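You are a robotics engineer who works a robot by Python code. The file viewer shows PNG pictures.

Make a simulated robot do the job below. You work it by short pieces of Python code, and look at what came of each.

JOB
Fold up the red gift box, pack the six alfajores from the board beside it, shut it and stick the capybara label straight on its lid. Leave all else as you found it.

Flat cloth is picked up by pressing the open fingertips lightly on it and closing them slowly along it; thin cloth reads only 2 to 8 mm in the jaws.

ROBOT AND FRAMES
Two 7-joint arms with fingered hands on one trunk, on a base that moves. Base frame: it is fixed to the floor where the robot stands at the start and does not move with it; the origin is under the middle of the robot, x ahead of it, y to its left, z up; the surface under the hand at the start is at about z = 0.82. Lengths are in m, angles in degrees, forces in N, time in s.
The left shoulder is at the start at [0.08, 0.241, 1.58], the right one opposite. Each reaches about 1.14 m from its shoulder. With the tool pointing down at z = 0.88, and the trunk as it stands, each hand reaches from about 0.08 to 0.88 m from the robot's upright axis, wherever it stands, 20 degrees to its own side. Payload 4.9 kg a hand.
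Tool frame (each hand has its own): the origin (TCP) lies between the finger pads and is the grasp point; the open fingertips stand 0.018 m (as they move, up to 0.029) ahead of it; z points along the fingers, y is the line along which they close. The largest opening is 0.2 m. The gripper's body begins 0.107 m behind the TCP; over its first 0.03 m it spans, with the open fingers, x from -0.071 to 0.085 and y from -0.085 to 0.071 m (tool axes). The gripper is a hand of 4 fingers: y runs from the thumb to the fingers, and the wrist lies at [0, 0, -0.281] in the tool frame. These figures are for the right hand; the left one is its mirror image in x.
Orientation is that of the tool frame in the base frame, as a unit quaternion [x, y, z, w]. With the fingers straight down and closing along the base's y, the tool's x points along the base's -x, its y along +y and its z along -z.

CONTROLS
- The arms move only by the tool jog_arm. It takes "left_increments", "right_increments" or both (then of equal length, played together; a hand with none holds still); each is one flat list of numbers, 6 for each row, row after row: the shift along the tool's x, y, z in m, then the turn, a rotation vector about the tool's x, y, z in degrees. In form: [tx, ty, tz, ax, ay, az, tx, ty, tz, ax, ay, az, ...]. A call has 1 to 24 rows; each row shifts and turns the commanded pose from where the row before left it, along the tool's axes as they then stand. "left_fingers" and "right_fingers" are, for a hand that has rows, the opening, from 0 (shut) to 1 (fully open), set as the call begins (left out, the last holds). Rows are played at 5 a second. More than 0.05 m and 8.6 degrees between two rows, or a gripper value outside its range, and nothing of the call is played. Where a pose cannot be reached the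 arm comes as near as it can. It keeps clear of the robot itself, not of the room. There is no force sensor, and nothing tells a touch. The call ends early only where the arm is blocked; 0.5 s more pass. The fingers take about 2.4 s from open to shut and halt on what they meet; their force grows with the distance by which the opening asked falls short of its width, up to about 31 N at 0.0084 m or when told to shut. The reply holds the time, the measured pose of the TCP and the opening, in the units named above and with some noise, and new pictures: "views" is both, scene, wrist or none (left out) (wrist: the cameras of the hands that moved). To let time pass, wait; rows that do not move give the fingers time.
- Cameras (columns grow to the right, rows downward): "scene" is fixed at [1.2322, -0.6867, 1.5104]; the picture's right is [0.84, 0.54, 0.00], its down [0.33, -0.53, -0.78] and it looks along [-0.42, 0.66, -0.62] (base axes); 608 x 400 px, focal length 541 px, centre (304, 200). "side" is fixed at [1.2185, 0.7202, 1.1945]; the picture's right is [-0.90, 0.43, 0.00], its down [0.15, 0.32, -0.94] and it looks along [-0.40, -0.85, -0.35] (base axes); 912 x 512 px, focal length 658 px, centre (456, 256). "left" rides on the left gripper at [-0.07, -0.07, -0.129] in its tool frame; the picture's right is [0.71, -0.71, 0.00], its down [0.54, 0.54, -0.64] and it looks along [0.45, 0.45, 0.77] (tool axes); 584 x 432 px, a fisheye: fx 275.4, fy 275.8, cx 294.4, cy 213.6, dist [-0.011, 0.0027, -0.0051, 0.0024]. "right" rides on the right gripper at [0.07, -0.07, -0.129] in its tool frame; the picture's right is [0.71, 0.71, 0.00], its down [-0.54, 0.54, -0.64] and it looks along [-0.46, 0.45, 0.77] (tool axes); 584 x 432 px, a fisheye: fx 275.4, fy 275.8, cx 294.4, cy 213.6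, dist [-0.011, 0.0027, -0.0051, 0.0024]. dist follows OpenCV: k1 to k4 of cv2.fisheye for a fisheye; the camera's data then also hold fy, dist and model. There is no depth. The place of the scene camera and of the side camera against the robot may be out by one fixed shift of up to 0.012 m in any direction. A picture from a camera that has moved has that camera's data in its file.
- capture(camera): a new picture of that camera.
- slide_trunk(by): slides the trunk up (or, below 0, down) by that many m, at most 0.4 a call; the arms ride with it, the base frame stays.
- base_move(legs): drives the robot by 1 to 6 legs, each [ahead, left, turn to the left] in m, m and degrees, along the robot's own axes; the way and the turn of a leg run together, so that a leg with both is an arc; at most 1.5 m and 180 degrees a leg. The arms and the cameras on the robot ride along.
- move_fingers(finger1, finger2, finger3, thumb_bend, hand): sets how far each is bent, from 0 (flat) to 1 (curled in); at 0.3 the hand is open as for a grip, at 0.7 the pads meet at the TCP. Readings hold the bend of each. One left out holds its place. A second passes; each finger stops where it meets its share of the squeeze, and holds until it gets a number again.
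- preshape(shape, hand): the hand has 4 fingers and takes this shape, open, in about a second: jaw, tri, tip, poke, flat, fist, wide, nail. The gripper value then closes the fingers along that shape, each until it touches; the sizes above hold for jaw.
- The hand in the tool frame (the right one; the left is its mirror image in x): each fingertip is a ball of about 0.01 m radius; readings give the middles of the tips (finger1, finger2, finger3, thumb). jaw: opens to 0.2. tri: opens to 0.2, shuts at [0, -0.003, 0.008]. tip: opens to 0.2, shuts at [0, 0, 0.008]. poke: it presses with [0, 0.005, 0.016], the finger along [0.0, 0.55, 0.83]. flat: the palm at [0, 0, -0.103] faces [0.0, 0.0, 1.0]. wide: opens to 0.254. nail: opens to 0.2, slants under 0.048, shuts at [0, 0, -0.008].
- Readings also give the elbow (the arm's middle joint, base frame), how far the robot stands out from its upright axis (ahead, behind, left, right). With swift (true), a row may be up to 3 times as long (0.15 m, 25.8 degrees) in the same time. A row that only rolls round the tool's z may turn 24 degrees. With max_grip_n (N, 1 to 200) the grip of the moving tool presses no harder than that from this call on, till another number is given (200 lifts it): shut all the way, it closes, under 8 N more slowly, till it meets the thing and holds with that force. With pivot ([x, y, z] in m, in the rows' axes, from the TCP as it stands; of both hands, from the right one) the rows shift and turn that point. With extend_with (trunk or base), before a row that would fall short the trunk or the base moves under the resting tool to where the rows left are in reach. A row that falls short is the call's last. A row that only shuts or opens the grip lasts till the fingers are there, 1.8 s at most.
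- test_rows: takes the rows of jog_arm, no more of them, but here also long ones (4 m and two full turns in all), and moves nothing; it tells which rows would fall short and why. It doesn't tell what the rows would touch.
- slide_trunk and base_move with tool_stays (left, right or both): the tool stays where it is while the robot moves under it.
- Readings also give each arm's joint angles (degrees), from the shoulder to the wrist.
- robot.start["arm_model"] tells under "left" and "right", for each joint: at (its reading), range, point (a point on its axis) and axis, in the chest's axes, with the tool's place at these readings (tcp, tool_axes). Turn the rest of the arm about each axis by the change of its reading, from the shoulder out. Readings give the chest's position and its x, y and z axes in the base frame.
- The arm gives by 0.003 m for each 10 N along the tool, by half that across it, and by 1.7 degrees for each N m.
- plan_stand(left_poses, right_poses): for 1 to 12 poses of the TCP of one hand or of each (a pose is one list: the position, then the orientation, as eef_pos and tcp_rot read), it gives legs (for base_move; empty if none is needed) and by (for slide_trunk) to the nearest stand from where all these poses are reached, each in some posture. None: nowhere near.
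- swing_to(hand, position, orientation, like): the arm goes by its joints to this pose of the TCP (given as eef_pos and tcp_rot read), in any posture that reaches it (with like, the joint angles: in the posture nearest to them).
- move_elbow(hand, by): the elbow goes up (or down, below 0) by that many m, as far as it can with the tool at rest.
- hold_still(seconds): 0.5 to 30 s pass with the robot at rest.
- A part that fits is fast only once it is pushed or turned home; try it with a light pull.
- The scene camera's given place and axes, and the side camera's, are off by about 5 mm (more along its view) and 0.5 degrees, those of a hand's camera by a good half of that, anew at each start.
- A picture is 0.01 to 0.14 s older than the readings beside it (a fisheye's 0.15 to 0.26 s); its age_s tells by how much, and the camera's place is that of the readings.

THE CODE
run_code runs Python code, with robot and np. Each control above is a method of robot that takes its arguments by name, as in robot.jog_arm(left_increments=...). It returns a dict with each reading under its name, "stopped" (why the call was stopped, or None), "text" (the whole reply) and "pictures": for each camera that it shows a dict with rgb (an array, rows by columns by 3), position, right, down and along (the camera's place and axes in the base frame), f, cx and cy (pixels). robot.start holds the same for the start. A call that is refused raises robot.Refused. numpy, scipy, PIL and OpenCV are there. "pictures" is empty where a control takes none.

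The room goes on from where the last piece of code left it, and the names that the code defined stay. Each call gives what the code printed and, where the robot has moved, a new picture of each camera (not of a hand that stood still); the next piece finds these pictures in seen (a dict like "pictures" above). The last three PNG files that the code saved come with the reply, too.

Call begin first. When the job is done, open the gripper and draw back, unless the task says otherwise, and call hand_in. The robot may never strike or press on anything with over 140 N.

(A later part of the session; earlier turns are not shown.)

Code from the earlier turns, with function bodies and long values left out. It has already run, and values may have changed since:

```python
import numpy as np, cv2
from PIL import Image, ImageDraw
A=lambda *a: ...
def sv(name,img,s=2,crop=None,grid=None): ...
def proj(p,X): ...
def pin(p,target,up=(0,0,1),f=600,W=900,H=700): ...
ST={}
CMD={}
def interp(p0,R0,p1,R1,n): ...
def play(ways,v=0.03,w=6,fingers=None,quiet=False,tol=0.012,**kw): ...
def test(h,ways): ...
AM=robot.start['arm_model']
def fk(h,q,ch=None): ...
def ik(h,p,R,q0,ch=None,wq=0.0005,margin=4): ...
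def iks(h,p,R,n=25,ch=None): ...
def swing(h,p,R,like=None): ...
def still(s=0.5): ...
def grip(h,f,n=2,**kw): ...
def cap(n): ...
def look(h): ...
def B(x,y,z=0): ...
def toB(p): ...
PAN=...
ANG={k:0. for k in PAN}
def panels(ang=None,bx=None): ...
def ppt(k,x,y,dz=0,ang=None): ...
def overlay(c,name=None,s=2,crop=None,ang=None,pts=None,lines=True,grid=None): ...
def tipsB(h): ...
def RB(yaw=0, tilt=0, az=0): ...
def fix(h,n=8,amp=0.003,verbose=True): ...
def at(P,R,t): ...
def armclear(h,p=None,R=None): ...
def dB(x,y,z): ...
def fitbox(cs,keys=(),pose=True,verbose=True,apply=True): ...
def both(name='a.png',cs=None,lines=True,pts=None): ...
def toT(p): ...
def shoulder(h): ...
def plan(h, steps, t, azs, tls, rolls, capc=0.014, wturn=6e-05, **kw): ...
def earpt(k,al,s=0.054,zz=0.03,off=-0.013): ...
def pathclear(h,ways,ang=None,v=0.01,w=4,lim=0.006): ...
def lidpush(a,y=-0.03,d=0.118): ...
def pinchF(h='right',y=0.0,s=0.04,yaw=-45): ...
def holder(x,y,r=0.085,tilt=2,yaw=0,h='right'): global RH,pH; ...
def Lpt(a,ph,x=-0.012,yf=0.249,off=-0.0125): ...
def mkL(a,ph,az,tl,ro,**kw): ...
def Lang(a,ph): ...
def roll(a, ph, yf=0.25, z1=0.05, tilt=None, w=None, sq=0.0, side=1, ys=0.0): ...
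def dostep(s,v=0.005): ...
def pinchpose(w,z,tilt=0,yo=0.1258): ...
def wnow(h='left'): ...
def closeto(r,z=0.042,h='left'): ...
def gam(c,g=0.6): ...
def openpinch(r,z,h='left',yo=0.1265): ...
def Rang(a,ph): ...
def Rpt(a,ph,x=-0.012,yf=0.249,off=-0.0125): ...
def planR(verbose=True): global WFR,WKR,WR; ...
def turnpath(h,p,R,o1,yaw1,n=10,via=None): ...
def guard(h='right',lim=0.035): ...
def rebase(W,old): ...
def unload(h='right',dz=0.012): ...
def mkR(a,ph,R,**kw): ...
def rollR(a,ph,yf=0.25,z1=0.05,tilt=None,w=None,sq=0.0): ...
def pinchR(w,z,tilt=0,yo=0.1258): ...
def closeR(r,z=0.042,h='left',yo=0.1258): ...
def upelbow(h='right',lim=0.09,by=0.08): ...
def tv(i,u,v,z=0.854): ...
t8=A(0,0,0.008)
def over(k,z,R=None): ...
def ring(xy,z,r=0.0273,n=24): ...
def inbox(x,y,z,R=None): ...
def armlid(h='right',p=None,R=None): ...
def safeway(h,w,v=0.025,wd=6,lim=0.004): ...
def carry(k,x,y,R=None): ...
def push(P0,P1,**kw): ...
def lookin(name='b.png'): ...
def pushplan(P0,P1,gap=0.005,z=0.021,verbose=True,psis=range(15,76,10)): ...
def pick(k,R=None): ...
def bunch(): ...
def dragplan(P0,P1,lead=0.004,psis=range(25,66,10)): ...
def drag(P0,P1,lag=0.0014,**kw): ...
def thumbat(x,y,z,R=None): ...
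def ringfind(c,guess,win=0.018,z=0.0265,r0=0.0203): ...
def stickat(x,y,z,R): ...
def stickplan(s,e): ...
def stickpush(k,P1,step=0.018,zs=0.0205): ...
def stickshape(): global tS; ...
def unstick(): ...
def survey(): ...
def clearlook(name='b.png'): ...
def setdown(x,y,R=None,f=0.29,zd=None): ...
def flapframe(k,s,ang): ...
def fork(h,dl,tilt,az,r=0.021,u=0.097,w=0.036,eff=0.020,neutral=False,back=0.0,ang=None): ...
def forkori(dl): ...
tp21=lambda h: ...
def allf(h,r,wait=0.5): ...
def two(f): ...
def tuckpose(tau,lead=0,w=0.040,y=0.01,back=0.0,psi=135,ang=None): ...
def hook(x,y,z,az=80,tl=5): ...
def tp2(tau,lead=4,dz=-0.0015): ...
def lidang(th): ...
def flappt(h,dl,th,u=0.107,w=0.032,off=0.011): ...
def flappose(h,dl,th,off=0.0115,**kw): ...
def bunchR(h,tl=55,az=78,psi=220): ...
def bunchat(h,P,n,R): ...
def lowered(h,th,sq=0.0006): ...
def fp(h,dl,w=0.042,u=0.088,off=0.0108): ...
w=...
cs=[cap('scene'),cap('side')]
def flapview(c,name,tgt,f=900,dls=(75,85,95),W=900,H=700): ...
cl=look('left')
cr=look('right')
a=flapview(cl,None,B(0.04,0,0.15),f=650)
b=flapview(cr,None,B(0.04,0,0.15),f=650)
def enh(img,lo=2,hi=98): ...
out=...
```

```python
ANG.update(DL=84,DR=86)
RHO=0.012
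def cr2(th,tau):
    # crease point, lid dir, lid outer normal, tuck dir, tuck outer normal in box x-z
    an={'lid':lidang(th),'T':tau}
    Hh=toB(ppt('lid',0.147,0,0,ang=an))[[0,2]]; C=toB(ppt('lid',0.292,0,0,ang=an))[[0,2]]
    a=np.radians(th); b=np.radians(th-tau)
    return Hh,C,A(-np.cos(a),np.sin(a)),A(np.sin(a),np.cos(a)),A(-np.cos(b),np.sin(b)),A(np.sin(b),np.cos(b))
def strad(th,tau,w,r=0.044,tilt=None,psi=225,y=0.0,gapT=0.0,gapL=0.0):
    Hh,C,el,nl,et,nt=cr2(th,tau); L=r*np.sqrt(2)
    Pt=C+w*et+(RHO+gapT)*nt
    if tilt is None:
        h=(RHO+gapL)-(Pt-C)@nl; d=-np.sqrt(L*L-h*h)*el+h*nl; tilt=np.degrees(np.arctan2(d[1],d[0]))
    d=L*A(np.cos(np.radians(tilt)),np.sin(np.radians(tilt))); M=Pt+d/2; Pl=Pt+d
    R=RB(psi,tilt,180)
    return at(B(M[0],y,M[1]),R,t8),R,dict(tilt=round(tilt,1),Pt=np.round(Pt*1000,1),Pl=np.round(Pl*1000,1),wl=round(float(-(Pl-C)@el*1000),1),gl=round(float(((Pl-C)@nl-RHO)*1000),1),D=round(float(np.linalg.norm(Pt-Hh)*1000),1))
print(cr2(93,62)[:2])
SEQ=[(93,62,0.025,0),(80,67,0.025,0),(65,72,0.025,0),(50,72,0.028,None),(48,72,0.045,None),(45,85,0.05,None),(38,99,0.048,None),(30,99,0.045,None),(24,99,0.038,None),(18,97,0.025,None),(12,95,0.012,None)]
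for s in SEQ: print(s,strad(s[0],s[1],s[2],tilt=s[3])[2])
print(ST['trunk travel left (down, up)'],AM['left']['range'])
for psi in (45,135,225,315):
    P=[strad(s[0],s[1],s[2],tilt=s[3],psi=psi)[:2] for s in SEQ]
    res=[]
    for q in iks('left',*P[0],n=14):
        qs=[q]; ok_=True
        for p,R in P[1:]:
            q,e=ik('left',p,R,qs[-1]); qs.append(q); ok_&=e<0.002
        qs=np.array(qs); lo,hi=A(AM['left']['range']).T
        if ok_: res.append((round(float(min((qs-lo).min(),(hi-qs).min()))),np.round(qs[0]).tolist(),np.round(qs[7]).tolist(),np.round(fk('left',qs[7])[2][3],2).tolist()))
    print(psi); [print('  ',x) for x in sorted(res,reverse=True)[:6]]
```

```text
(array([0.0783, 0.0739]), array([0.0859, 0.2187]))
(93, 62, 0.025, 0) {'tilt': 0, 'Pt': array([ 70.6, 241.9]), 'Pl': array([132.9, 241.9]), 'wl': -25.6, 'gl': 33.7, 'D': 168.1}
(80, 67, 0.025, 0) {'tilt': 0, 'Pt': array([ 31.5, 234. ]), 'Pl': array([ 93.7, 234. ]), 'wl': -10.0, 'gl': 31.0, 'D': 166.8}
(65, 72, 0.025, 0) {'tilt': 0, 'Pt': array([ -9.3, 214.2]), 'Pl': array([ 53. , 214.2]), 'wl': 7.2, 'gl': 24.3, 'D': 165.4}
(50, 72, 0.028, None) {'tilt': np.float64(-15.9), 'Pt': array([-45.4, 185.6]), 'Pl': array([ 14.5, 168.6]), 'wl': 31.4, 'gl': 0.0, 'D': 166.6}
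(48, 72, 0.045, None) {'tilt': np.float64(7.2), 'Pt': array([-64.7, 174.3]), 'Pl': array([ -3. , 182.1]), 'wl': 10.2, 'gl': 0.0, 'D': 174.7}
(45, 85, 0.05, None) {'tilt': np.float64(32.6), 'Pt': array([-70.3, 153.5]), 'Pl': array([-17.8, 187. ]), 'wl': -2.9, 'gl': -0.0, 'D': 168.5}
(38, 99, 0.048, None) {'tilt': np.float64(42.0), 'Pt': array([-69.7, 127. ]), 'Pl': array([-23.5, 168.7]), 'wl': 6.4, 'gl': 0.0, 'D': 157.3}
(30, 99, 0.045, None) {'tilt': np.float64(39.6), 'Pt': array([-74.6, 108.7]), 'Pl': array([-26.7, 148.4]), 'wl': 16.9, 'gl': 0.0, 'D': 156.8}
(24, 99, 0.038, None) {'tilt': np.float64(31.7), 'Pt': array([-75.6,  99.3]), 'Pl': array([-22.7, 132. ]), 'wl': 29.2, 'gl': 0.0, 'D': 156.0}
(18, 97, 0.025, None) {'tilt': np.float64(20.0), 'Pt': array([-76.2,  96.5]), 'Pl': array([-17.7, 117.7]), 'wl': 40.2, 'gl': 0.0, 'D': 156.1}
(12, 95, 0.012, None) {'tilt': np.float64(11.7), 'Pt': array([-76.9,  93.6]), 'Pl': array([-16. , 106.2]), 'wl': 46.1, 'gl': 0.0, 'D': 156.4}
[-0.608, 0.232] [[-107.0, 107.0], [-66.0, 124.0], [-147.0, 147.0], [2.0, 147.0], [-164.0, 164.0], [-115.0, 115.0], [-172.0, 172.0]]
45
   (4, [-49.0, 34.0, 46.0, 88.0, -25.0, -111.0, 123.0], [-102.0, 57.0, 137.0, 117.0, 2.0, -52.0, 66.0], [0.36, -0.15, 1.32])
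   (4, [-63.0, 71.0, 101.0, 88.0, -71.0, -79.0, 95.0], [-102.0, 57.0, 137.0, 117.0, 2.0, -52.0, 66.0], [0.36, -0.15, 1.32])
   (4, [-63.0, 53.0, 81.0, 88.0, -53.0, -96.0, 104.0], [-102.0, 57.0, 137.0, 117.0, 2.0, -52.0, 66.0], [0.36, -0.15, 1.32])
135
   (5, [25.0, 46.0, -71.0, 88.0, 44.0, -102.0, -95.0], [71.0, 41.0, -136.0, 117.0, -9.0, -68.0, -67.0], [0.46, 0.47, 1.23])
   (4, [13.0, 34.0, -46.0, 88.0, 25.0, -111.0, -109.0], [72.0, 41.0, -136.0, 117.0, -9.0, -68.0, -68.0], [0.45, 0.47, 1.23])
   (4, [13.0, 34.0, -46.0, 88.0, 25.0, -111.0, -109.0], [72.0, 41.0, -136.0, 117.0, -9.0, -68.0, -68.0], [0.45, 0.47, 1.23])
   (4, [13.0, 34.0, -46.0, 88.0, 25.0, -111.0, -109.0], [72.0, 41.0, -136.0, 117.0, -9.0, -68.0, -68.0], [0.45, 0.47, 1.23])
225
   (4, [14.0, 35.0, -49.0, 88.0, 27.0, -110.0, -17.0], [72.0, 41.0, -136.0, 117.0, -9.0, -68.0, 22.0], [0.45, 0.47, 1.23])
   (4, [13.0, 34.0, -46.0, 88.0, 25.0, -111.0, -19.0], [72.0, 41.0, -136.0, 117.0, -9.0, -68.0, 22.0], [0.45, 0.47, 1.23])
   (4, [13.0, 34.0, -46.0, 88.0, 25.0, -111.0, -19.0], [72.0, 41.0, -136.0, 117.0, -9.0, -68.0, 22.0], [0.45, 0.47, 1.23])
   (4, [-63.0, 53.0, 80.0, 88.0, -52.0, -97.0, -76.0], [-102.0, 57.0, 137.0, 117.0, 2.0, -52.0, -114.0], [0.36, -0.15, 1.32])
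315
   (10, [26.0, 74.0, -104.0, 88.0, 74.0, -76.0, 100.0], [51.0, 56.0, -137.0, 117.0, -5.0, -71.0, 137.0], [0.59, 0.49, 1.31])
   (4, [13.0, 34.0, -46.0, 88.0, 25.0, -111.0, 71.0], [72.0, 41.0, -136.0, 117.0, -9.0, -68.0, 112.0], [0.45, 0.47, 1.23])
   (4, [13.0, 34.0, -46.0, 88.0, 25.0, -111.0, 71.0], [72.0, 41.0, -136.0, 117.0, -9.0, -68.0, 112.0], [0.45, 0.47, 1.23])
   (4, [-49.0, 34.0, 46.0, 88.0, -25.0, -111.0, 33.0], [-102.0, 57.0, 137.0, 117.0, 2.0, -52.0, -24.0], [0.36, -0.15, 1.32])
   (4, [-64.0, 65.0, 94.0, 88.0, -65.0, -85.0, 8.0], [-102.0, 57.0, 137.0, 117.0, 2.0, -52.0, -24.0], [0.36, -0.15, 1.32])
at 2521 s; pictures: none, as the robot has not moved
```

```python
SEQ=[(93,62,0.028,18),(80,68,0.028,15),(65,73,0.03,10),(55,74,0.035,5),(50,75,0.045,None),(45,85,0.05,None),(38,99,0.048,None),(30,99,0.045,None),(24,99,0.038,None),(18,97,0.025,None),(12,95,0.012,None)]
for s in SEQ: print(s,{k:(v.tolist() if hasattr(v,'tolist') else v) for k,v in strad(s[0],s[1],s[2],r=0.06,tilt=s[3])[2].items()})
lo,hi=A(AM['left']['range']).T
def chain(h,P,q0,show=True):
    qs=[]; q=A(q0); lo,hi=A(AM[h]['range']).T
    for p,R in P:
        q,e=ik(h,p,R,q); qs.append(q)
        if show: print('   ',np.round(q).tolist(),'e %.4f'%e,'marg %.0f'%min((q-lo).min(),(hi-q).min()),np.round(fk(h,q)[2][3],2))
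    return qs
print('now',ST['left_joint angles'])
for psi in (135,225,315):
    print(psi)
    P=[strad(s[0],s[1],s[2],r=0.06,tilt=s[3],psi=psi)[:2] for s in SEQ]
    CM=CMD['left']; p0=P[0][0]+A(0,0,0.04)
    way=interp(*CM,CM[0]+dB(-0.03,0.05,0.12),CM[1],4); way+=interp(*way[-1],p0,P[0][1],8)
    qs=chain('left',way,ST['left_joint angles'],False); print('  way',[np.round(q).tolist() for q in qs[3::2]])
    chain('left',P[::2],qs[-1])
```

```text
(93, 62, 0.028, 18) {'tilt': 18, 'Pt': [68.1, 243.4], 'Pl': [148.8, 269.6], 'wl': -54.1, 'gl': 48.1, 'D': 169.8}
(80, 68, 0.028, 15) {'tilt': 15, 'Pt': [28.2, 234.3], 'Pl': [110.2, 256.2], 'wl': -29.0, 'gl': 51.1, 'D': 168.0}
(65, 73, 0.03, 10) {'tilt': 10, 'Pt': [-14.4, 213.0], 'Pl': [69.2, 227.8], 'wl': 1.7, 'gl': 44.8, 'D': 167.2}
(55, 74, 0.035, 5) {'tilt': 5, 'Pt': [-41.9, 192.6], 'Pl': [42.7, 200.0], 'wl': 21.2, 'gl': 31.1, 'D': 168.9}
(50, 75, 0.045, None) {'tilt': -11.9, 'Pt': [-60.8, 176.8], 'Pl': [22.3, 159.3], 'wl': 43.5, 'gl': 0.0, 'D': 173.0}
(45, 85, 0.05, None) {'tilt': 0.7, 'Pt': [-70.3, 153.5], 'Pl': [14.6, 154.6], 'wl': 42.9, 'gl': 0.0, 'D': 168.5}
(38, 99, 0.048, None) {'tilt': 8.2, 'Pt': [-69.7, 127.0], 'Pl': [14.2, 139.2], 'wl': 54.3, 'gl': 0.0, 'D': 157.3}
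(30, 99, 0.045, None) {'tilt': 13.4, 'Pt': [-74.6, 108.7], 'Pl': [7.9, 128.4], 'wl': 56.8, 'gl': 0.0, 'D': 156.8}
(24, 99, 0.038, None) {'tilt': 13.3, 'Pt': [-75.6, 99.3], 'Pl': [7.0, 118.8], 'wl': 61.6, 'gl': -0.0, 'D': 156.0}
(18, 97, 0.025, None) {'tilt': 8.8, 'Pt': [-76.2, 96.5], 'Pl': [7.7, 109.5], 'wl': 66.9, 'gl': 0.0, 'D': 156.1}
(12, 95, 0.012, None) {'tilt': 5.1, 'Pt': [-76.9, 93.6], 'Pl': [7.6, 101.2], 'wl': 70.2, 'gl': 0.0, 'D': 156.4}
now [38.7, 70.9, -127.9, 50.2, -23.3, 73.3, 103.4]
135
  way [[49.0, 83.0, -128.0, 67.0, -23.0, 73.0, 108.0], [43.0, 90.0, -127.0, 79.0, -35.0, 61.0, 102.0], [35.0, 98.0, -130.0, 90.0, -49.0, 48.0, 103.0], [22.0, 107.0, -137.0, 99.0, -70.0, 34.0, 113.0], [12.0, 110.0, -141.0, 106.0, -109.0, 34.0, 137.0]]
    [11.0, 105.0, -142.0, 103.0, -113.0, 35.0, 140.0] e 0.0000 marg 5 [0.79 0.32 1.67]
    [13.0, 102.0, -142.0, 108.0, -110.0, 37.0, 138.0] e 0.0000 marg 5 [0.8  0.33 1.65]
    [17.0, 88.0, -133.0, 93.0, -81.0, 53.0, 103.0] e 0.0000 marg 14 [0.79 0.36 1.55]
    [25.0, 81.0, -132.0, 106.0, -125.0, 53.0, 133.0] e 0.0000 marg 15 [0.76 0.41 1.49]
    [27.0, 77.0, -134.0, 107.0, -137.0, 54.0, 139.0] e 0.0000 marg 13 [0.74 0.42 1.46]
    [25.0, 77.0, -132.0, 101.0, -122.0, 52.0, 128.0] e 0.0000 marg 15 [0.75 0.41 1.46]
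225
  way [[49.0, 83.0, -128.0, 67.0, -23.0, 73.0, 108.0], [47.0, 93.0, -130.0, 85.0, -28.0, 50.0, 119.0], [36.0, 104.0, -139.0, 98.0, -33.0, 27.0, 134.0], [23.0, 110.0, -143.0, 102.0, -58.0, 19.0, 168.0], [14.0, 110.0, -143.0, 93.0, -57.0, 27.0, 168.0]]
    [14.0, 104.0, -143.0, 89.0, -59.0, 27.0, 168.0] e 0.0948 marg 4 [0.79 0.34 1.67]
    [16.0, 102.0, -143.0, 94.0, -59.0, 30.0, 168.0] e 0.0992 marg 4 [0.79 0.36 1.65]
    [11.0, 93.0, -143.0, 84.0, -54.0, 47.0, 168.0] e 0.0496 marg 4 [0.8  0.32 1.58]
    [19.0, 90.0, -143.0, 89.0, -67.0, 30.0, 168.0] e 0.1142 marg 4 [0.78 0.37 1.56]
    [21.0, 86.0, -143.0, 89.0, -72.0, 26.0, 168.0] e 0.1312 marg 4 [0.77 0.39 1.53]
    [17.0, 85.0, -143.0, 84.0, -68.0, 33.0, 168.0] e 0.1051 marg 4 [0.78 0.36 1.52]
315
  way [[49.0, 83.0, -128.0, 67.0, -23.0, 73.0, 108.0], [51.0, 92.0, -132.0, 88.0, -19.0, 43.0, 130.0], [40.0, 104.0, -141.0, 104.0, -9.0, 12.0, 151.0], [36.0, 100.0, -130.0, 111.0, 63.0, -26.0, 102.0], [23.0, 98.0, -125.0, 106.0, 66.0, -50.0, 128.0]]
    [22.0, 94.0, -127.0, 103.0, 63.0, -49.0, 130.0] e 0.0000 marg 20 [0.78 0.39 1.6 ]
    [23.0, 93.0, -130.0, 108.0, 66.0, -50.0, 130.0] e 0.0000 marg 17 [0.78 0.4  1.58]
    [22.0, 82.0, -125.0, 93.0, 91.0, -61.0, 104.0] e 0.0000 marg 22 [0.77 0.39 1.51]
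    [30.0, 76.0, -128.0, 106.0, 53.0, -59.0, 128.0] e 0.0000 marg 19 [0.73 0.43 1.46]
    [31.0, 73.0, -130.0, 107.0, 42.0, -59.0, 133.0] e 0.0000 marg 17 [0.72 0.44 1.43]
    [29.0, 73.0, -128.0, 101.0, 56.0, -58.0, 123.0] e 0.0000 marg 19 [0.73 0.43 1.43]
at 2521 s; pictures: none, as the robot has not moved
```

```python
p,R=CMD['left']
w=[(p+dB(-0.02,0.10,0.03),R),(A(0.80,0.55,1.12),R)]
r=test('left',w)
print([np.round(q).tolist() for q in chain('left',w,ST['left_joint angles'],False)])
Rg=RB(225,15,180)
for q in sorted(iks('left',A(0.80,0.55,1.12),Rg,n=20),key=lambda q:-min((q-lo).min(),(hi-q).min()))[:5]: print(np.round(q),np.round(fk('left',q)[2][3],2))
```

```text
every row is in reach
left fingertips at the last pose, as now bent (base frame): [[0.789, 0.54, 1.121], [0.803, 0.538, 1.119], [0.804, 0.546, 1.108], [0.792, 0.548, 1.112]]
[[42.0, 72.0, -128.0, 41.0, -23.0, 84.0, 98.0], [62.0, 84.0, -132.0, 52.0, -26.0, 94.0, 91.0]]
[-82. -47.  93. 114.  51. -94. -48.] [0.33 0.54 1.29]
[ -83.  -39.   99.  114. -134.  100.  126.] [0.34 0.5  1.25]
[  93.   81. -110.  114.   69.  -61.  -29.] [0.34 0.65 1.51]
[  84.   98. -124.  114. -105.   41.  159.] [0.4  0.66 1.63]
[ -23.   51.   90.  114.  -38. -107. -138.] [0.71 0.15 1.31]
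at 2521 s; pictures: scene, side
```

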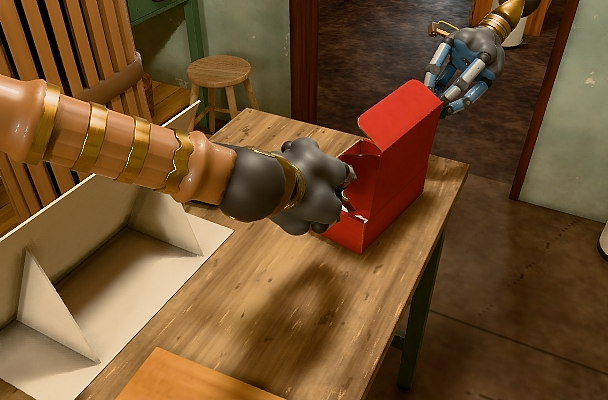

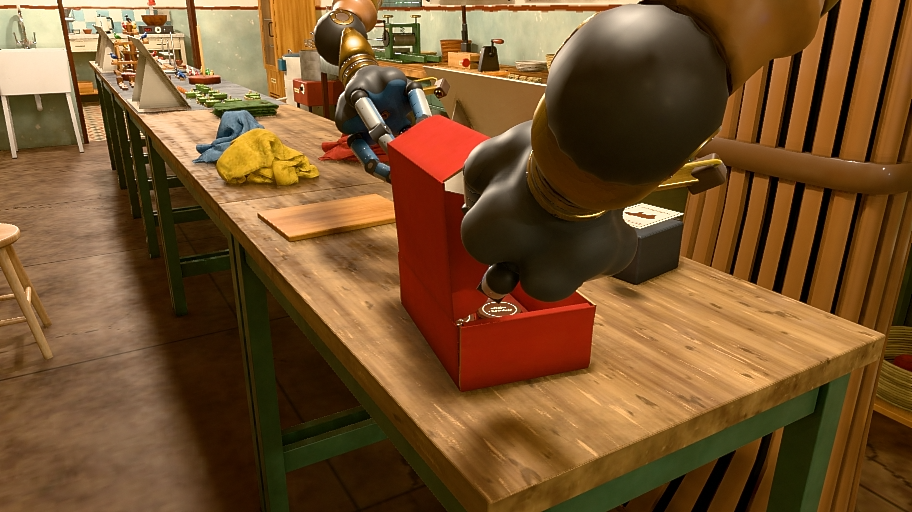

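```python
play({'left':w},v=0.03)
pg=A(0.84,0.53,1.16)
qg,e=ik('left',pg,Rg,[55,90,-120,105,65,-55,10]); print(np.round(qg),e)
q0=A(ST['left_joint angles'])
for t in np.linspace(0,1,7):
    P,Q,pts=fk('left',q0+(qg-q0)*t); print(np.round(P,2),np.round(pts[5],2),np.round(pts[3],2))
```

```text
left t 2525.0 p [0.7997 0.5544 1.1192] err mm [-0.3  4.4 -0.8] rot 0.2 gap 0.0001 q [64.1, 82.7, -128.0, 53.2, -30.5, 94.7, 93.3]
[  81.   98. -119.  114.   79.  -47.  -20.] 1.448411547133334e-06
[0.79 0.55 1.12] [0.86 0.77 1.29] [0.55 0.62 1.51]
[0.92 0.51 1.16] [0.86 0.74 1.3 ] [0.53 0.63 1.53]
[1.02 0.51 1.21] [0.85 0.7  1.33] [0.51 0.64 1.55]
[1.07 0.54 1.24] [0.84 0.66 1.35] [0.49 0.65 1.57]
[1.06 0.57 1.23] [0.82 0.62 1.38] [0.47 0.65 1.59]
[0.98 0.57 1.19] [0.8  0.58 1.4 ] [0.45 0.66 1.61]
[0.84 0.53 1.16] [0.77 0.54 1.43] [0.43 0.66 1.64]
at 2525 s; pictures: scene, left, side
```

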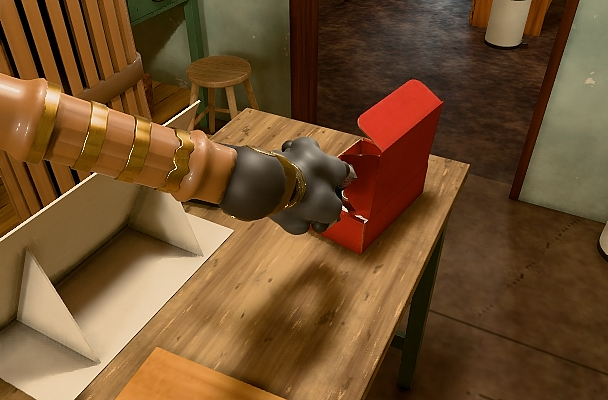

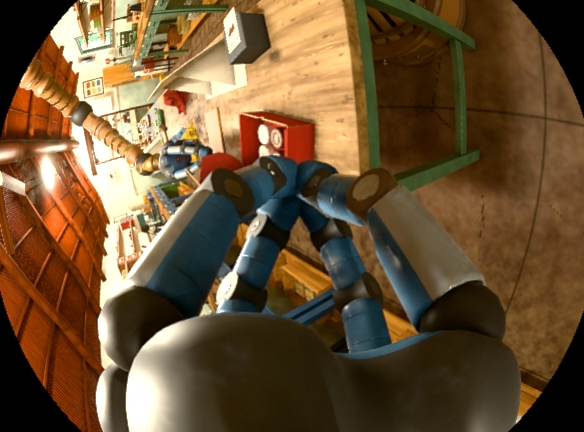

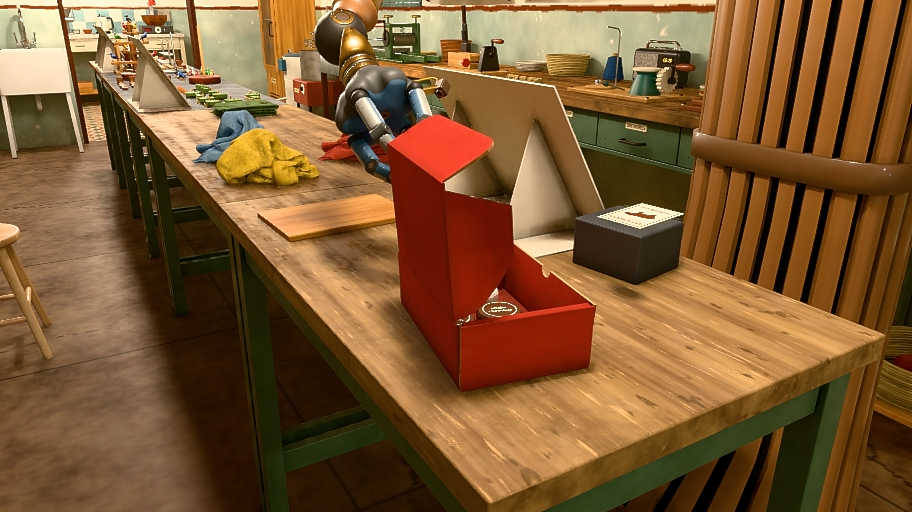

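```python
pg=A(0.90,0.52,1.17)
qg,e=ik('left',pg,Rg,[60,90,-120,105,65,-55,0]); print(np.round(qg),e)
try:
    swing('left',pg,Rg,like=qg)
except robot.Refused as ex: print(ex)
grip('left',0.5,n=1,max_grip_n=200); still(0.5); print(ST['left_fingertips'])
```

```text
[  76.   95. -114.  107.   81.  -52.  -22.] 1.0810668267033536e-06
None
left t 2530.9 p [0.899  0.5194 1.1692] err mm [0. 0. 0.] rot 0.0 gap 0.0001 q [77.4, 92.8, -111.7, 108.3, 79.4, -54.6, -22.2]
elbow [0.4592, 0.6531, 1.5979]
[[-0.0602, 0.0004, 0.0084], [0.0002, 0.0592, 0.0077], [0.0595, 0.0001, 0.0078], [-0.0003, -0.0598, 0.007]]
at 2533 s; pictures: scene, left, side
```

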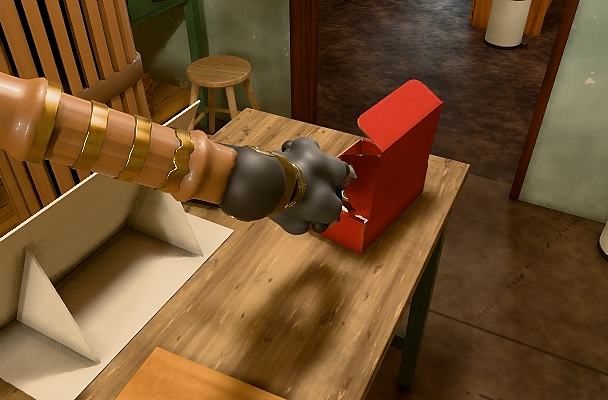

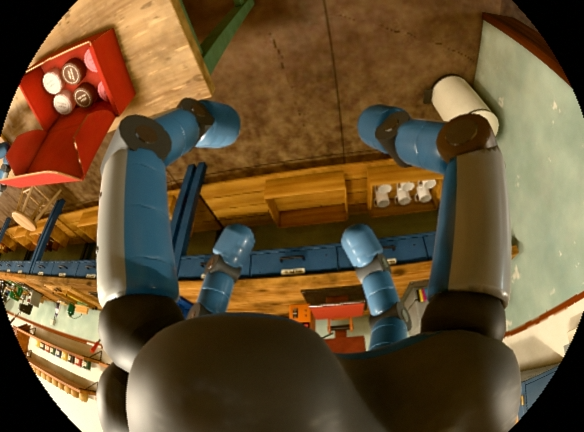

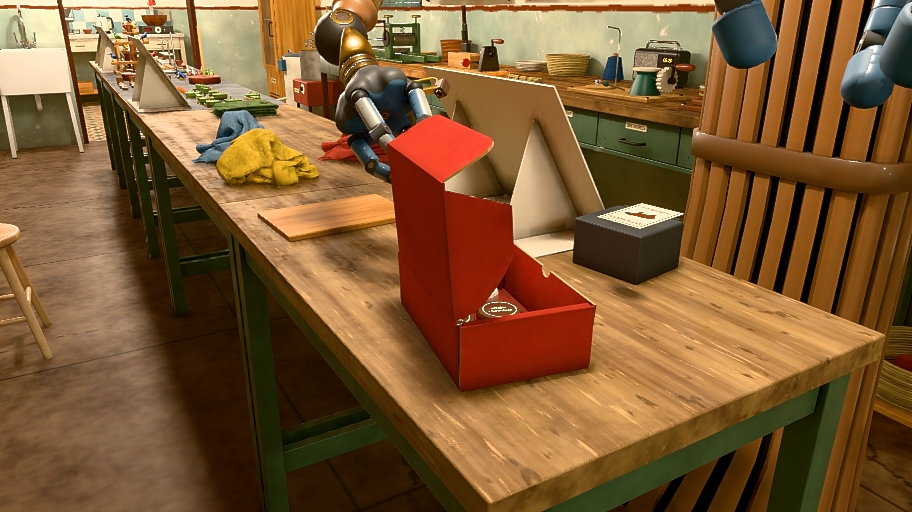

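```python
w=[(B(-0.03,0.22,0.33),Rg),(B(-0.07,0.0,0.26),Rg)]
test('left',w); print(pathclear('left',w))
play({'left':w},v=0.03); fix('left')
c1=look('left'); print(toB(c1['position']))
pv=pin(c1,B(0.0,0,0.12),f=1000,W=1100,H=900)
a=overlay(pv,None,1); a.save('a.png'); sv('b.png',pv['rgb'],1)
```

```text
every row is in reach
left fingertips at the last pose, as now bent (base frame): [[0.771, 0.056, 1.058], [0.852, 0.049, 1.08], [0.86, 0.132, 1.08], [0.779, 0.14, 1.058]]
{}
left t 2536.9 p [0.8119 0.0971 1.0764] err mm [ 1.   3.4 -0.6] rot 0.5 gap 0.1003 q [43.0, 71.7, -117.4, 128.0, 43.0, -79.6, 38.6]
fix left [ 1.7  1.2 -0.8] [ 0.14 -0.19  0.21] sd [1. 1. 1.] [0.14 0.14 0.06]
[-0.201  -0.0018  0.3599]
at 2548 s; pictures: scene, left, side, a.png, b.png
```

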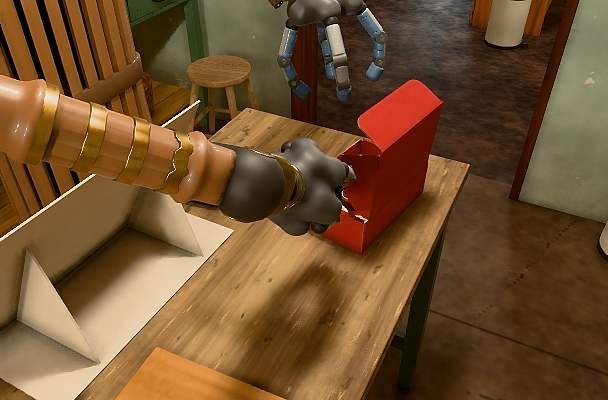

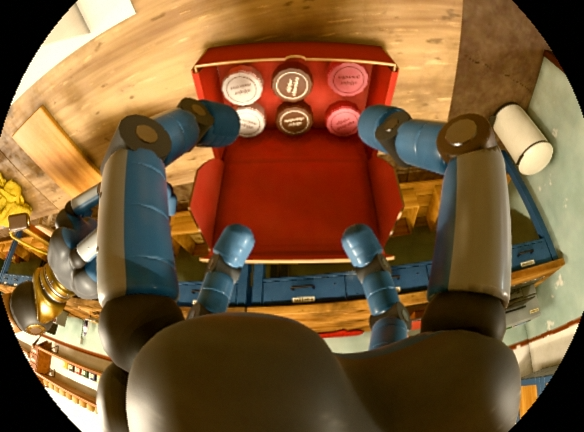

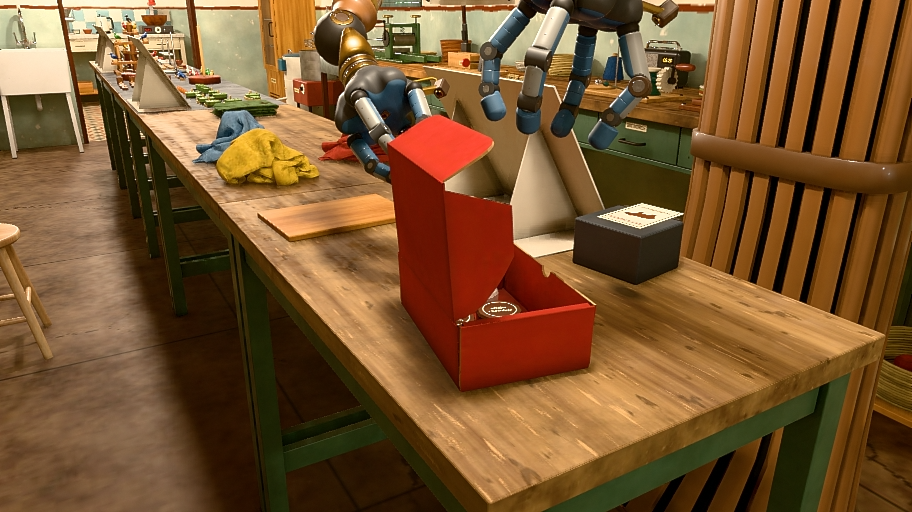

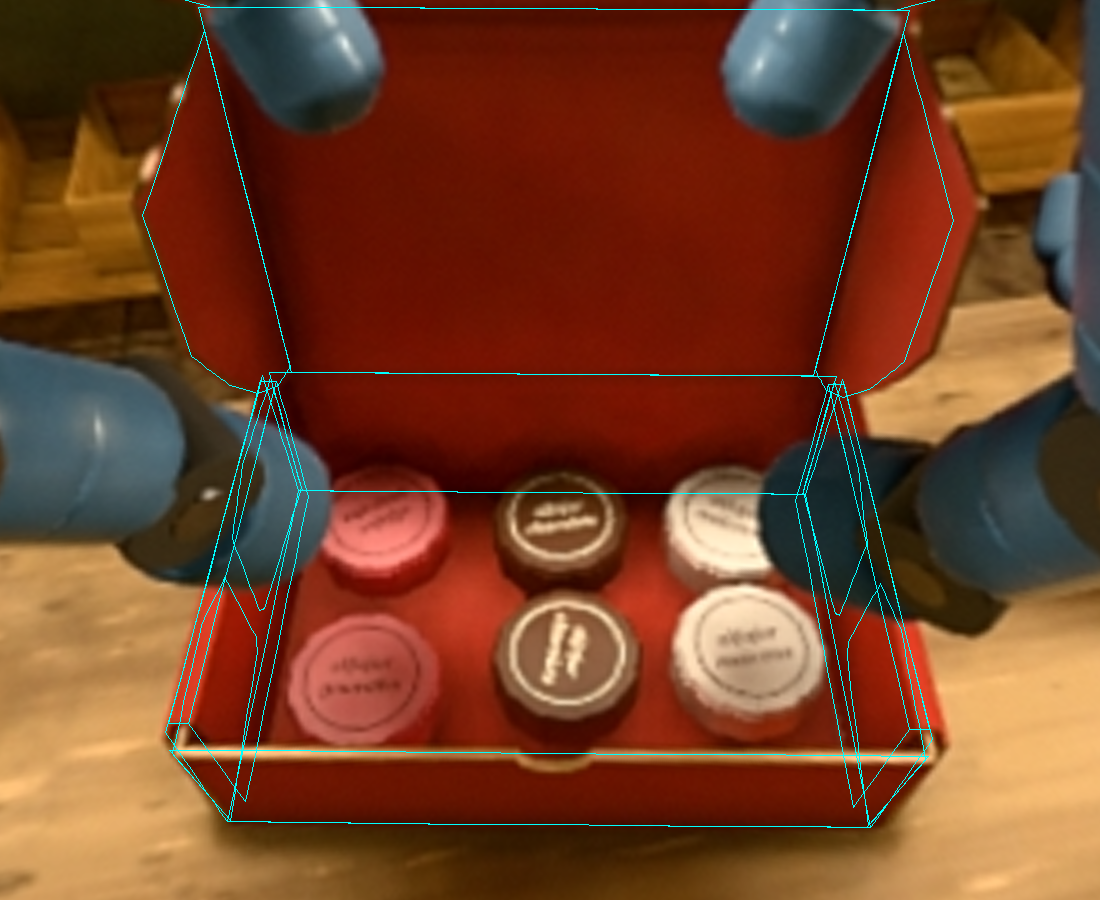

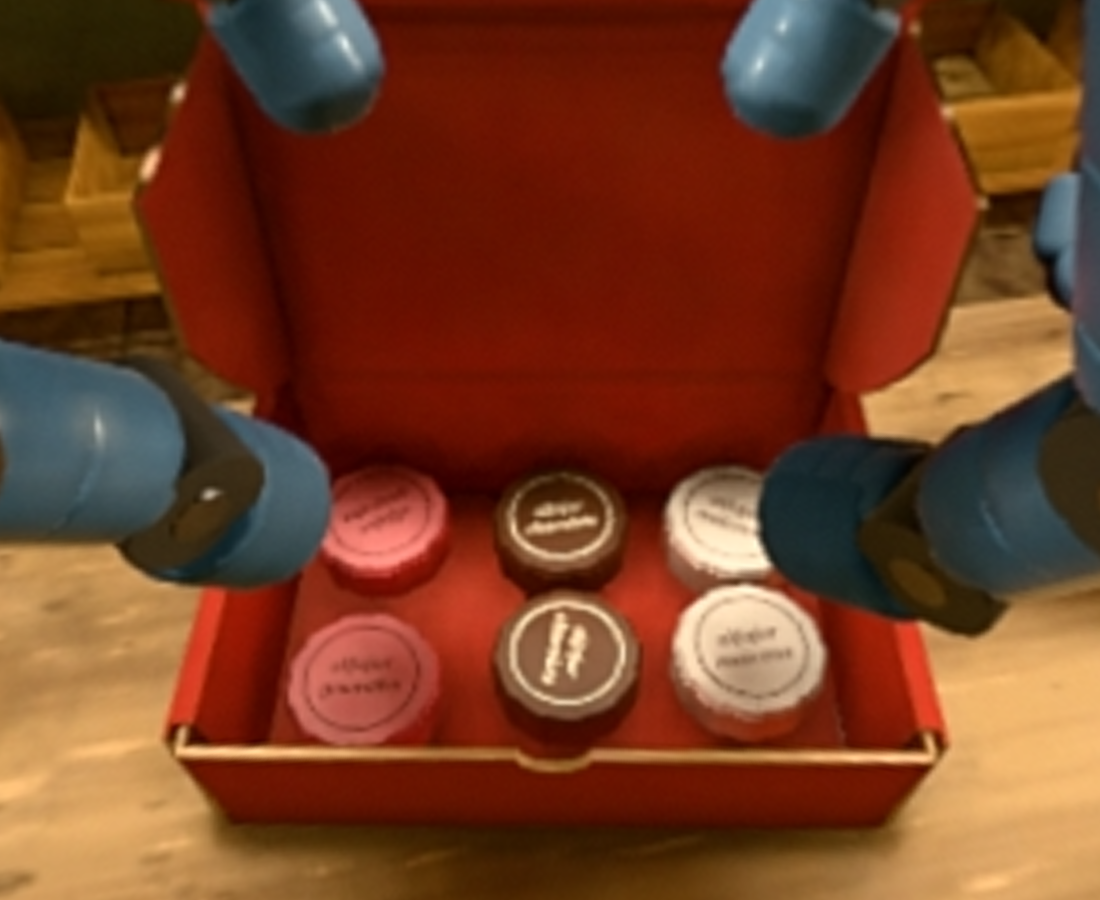

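```python
ANG.update(DL=80.5,DR=80.5)
p,R=CMD['right']; w=[(p+dB(0.0,-0.06,0.0),R)]
print(armclear('right',*w[0])); play({'right':w},v=0.02); guard()
YL=-0.002
def SP(th,tau,w,tilt=None,**kw): return strad(th,tau,w,r=0.06,tilt=tilt,y=YL,**kw)[:2]
p0,R0=SP(93,62,0.028,18)
w=[(B(-0.05,0,0.32),R0),(p0+A(0,0,0.06),R0),(p0+A(0,0,0.01),R0)]
test('left',w); print(pathclear('left',w))
play({'left':w},v=0.025); fix('left')
w=[SP(93,62,0.028,18),SP(86,65,0.028,16),SP(80,68,0.028,15),SP(73,70,0.029,12)]
play({'left':w},v=0.004,w=2)
still(0.5)
cs=[cap('scene'),cap('side')]
ANG.update(lid=lidang(73),T=70)
fitbox(cs,('lid','T'))
print('theta',180-ANG['K']-ANG['lid'])
both('a.png',cs)
```

```text
{'q': [64.0, 66.0, -124.0, 87.0, 134.0, -43.0, -50.0], 'e': np.float64(0.0), 'card': 0.127, 'elbow': [0.65, -0.59, 1.38]}
right t 2549.4 p [ 0.8924 -0.1475  0.9877] err mm [-2.9 -1.5 -0.4] rot 0.2 gap 0.0004 q [64.9, 65.6, -124.3, 88.3, 133.1, -43.0, -49.1]
every row is in reach
left fingertips at the last pose, as now bent (base frame): [[0.945, 0.036, 1.071], [1.025, 0.029, 1.097], [1.033, 0.112, 1.097], [0.953, 0.12, 1.071]]
{}
left t 2552.6 p [0.9854 0.0725 1.0936] err mm [-0.5 -2.4  2.5] rot 0.2 gap 0.1003 q [33.2, 73.8, -106.4, 105.3, 52.4, -72.0, 24.7]
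fix left [ 0.4 -1.8  0.3] [-0.04  0.15 -0.08] sd [0.7 0.7 0.5] [0.2  0.17 0.14]
left t 2566.5 p [0.9282 0.0819 1.06  ] err mm [0.6 1.4 0.3] rot 0.5 gap 0.1008 q [35.3, 71.7, -109.4, 108.0, 54.6, -73.9, 25.2]
fit cost 2717->1671 shift mm [-1.  0.] o [0.8796 0.087  0.817 ] yaw -5.65 {'lid': np.float64(24.0), 'T': np.float64(68.0)}
theta 69.0
at 2567 s; pictures: scene, right, left, side, a.png
```

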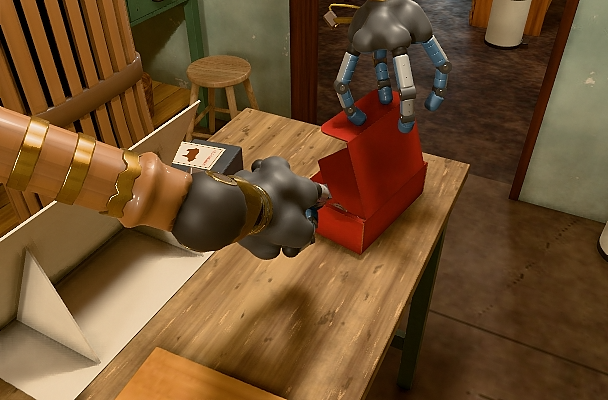

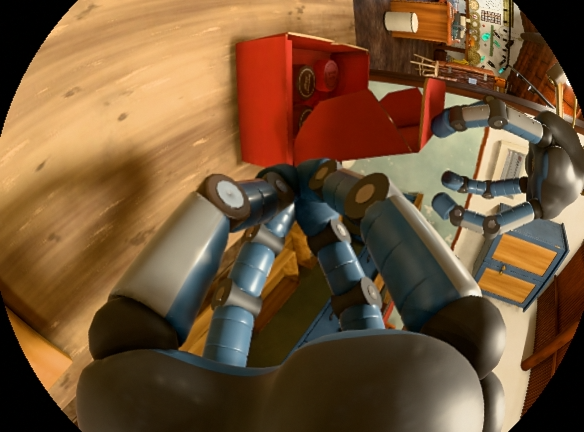

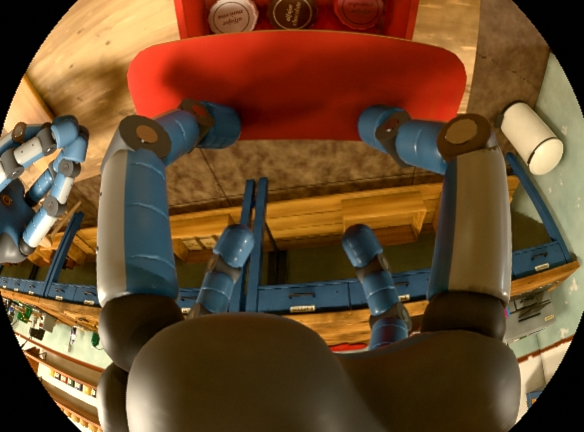

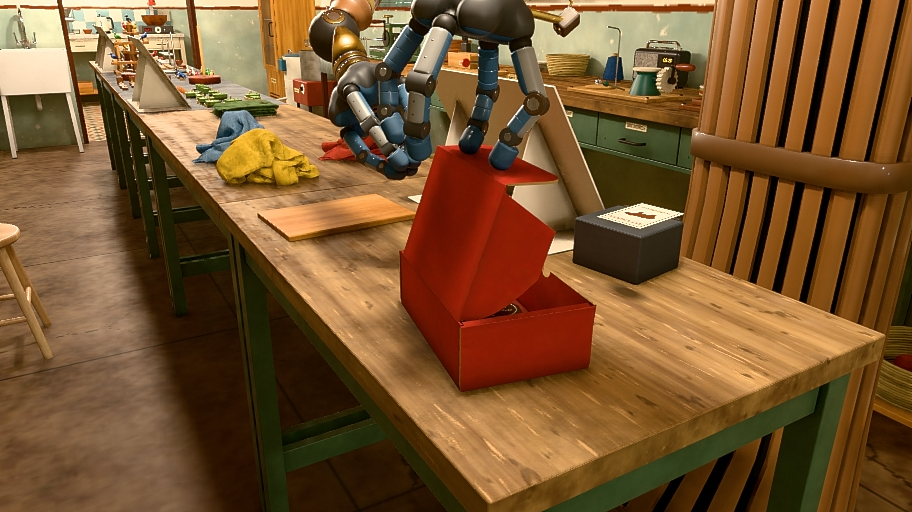

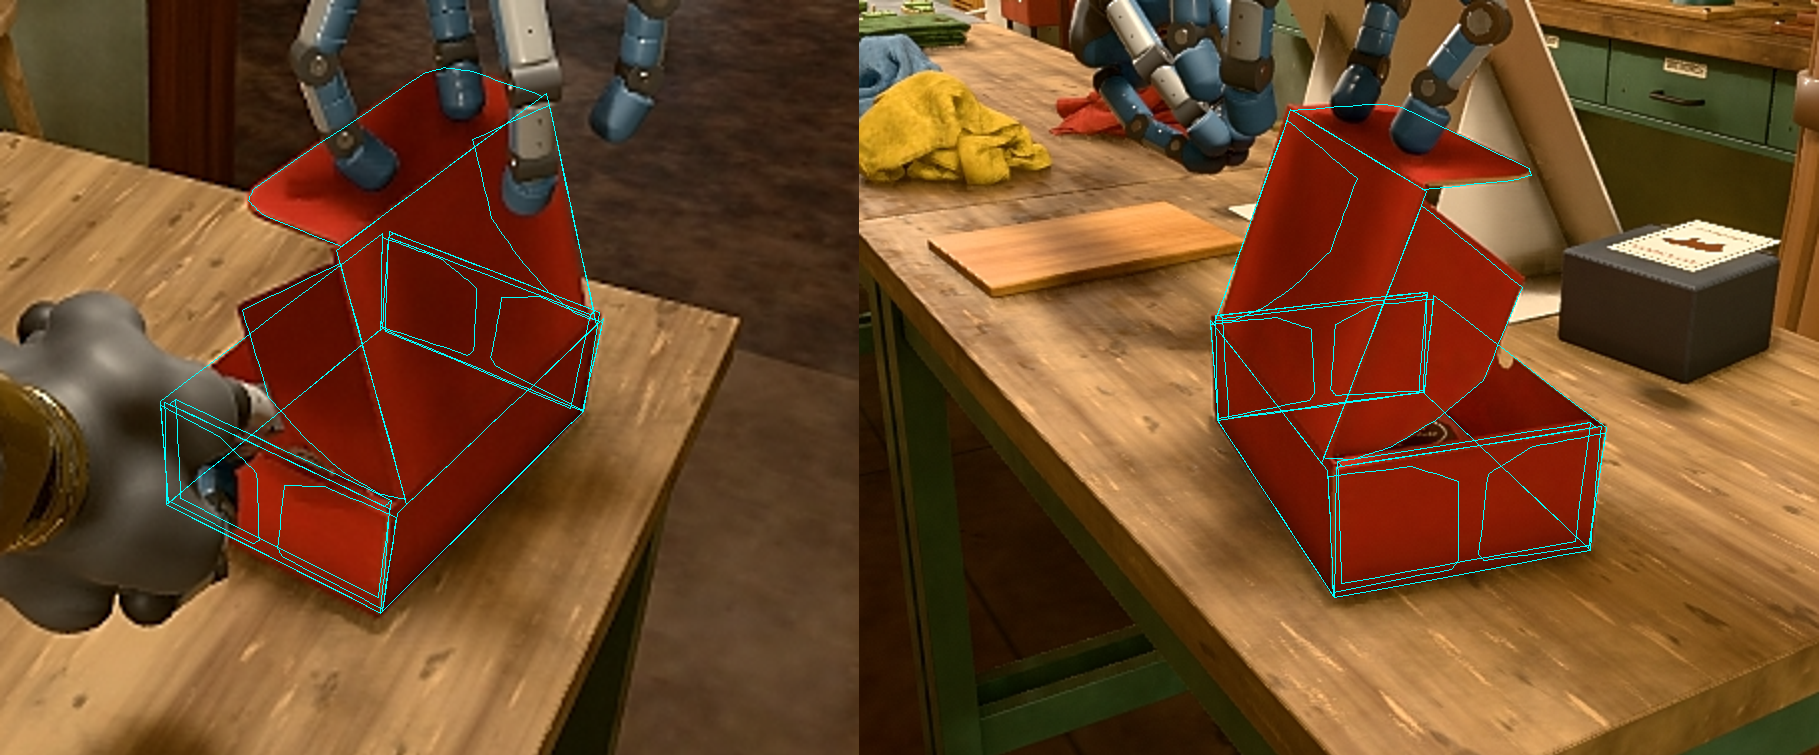

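```python
def state(keys=('lid','T'),name='a.png',th=None,tau=None,pose=True):
    if th is not None: ANG['lid']=lidang(th)
    if tau is not None: ANG['T']=tau
    still(0.5); cs=[cap('scene'),cap('side')]
    fitbox(cs,keys,pose=pose); th=180-ANG['K']-ANG['lid']; tau=ANG['T']
    Hh,C,el,nl,et,nt=cr2(th,tau); T=tipsB('left')[:,[0,2]]/1000; o=np.argsort(T[:,0])
    Pt=T[o[:2]].mean(0); Pl=T[o[2:]].mean(0); tip=C+0.066*et
    print('theta %.1f tau %.1f | tuck pair w %.1f off %.1f | lid pair wl %.1f off %.1f | tuck tip'%(th,tau,(Pt-C)@et*1e3,(Pt-C)@nt*1e3,-(Pl-C)@el*1e3,(Pl-C)@nl*1e3),np.round(tip*1e3,1),'d %.1f'%(np.linalg.norm(tip-Hh)*1e3))
    if name: both(name,cs)
    return cs
w=[SP(68,71,0.031,10),SP(61,73,0.033,8)]
play({'left':w},v=0.003,w=2)
cs=state(('lid','T','DL','DR'),th=58,tau=71)
c=cs[1]; u,v=proj(c,B(0.03,0.104,0.09)); sv('b.png',c['rgb'],5,(int(u-90),int(v-70),int(u+90),int(v+60)))
cr=look('right'); sv('c.png',pin(cr,B(0.03,-0.104,0.1),f=1300)['rgb'],1)
```

```text
left t 2570.2 p [0.8934 0.0856 1.0363] err mm [-0.1  2.  -0.1] rot 0.2 gap 0.1008 q [36.2, 70.5, -111.6, 108.9, 56.2, -74.2, 25.2]
fit cost 2789->1533 shift mm [0. 0.] o [0.8796 0.087  0.817 ] yaw -5.50 {'lid': np.float64(29.0), 'T': np.float64(85.0), 'DL': np.float64(84.0), 'DR': np.float64(86.0)}
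theta 64.0 tau 85.0 | tuck pair w 39.1 off 16.5 | lid pair wl 6.4 off 43.0 | tuck tip [-46.9 180.6] d 164.5
at 2571 s; pictures: scene, left, side, a.png, b.png, c.png
```

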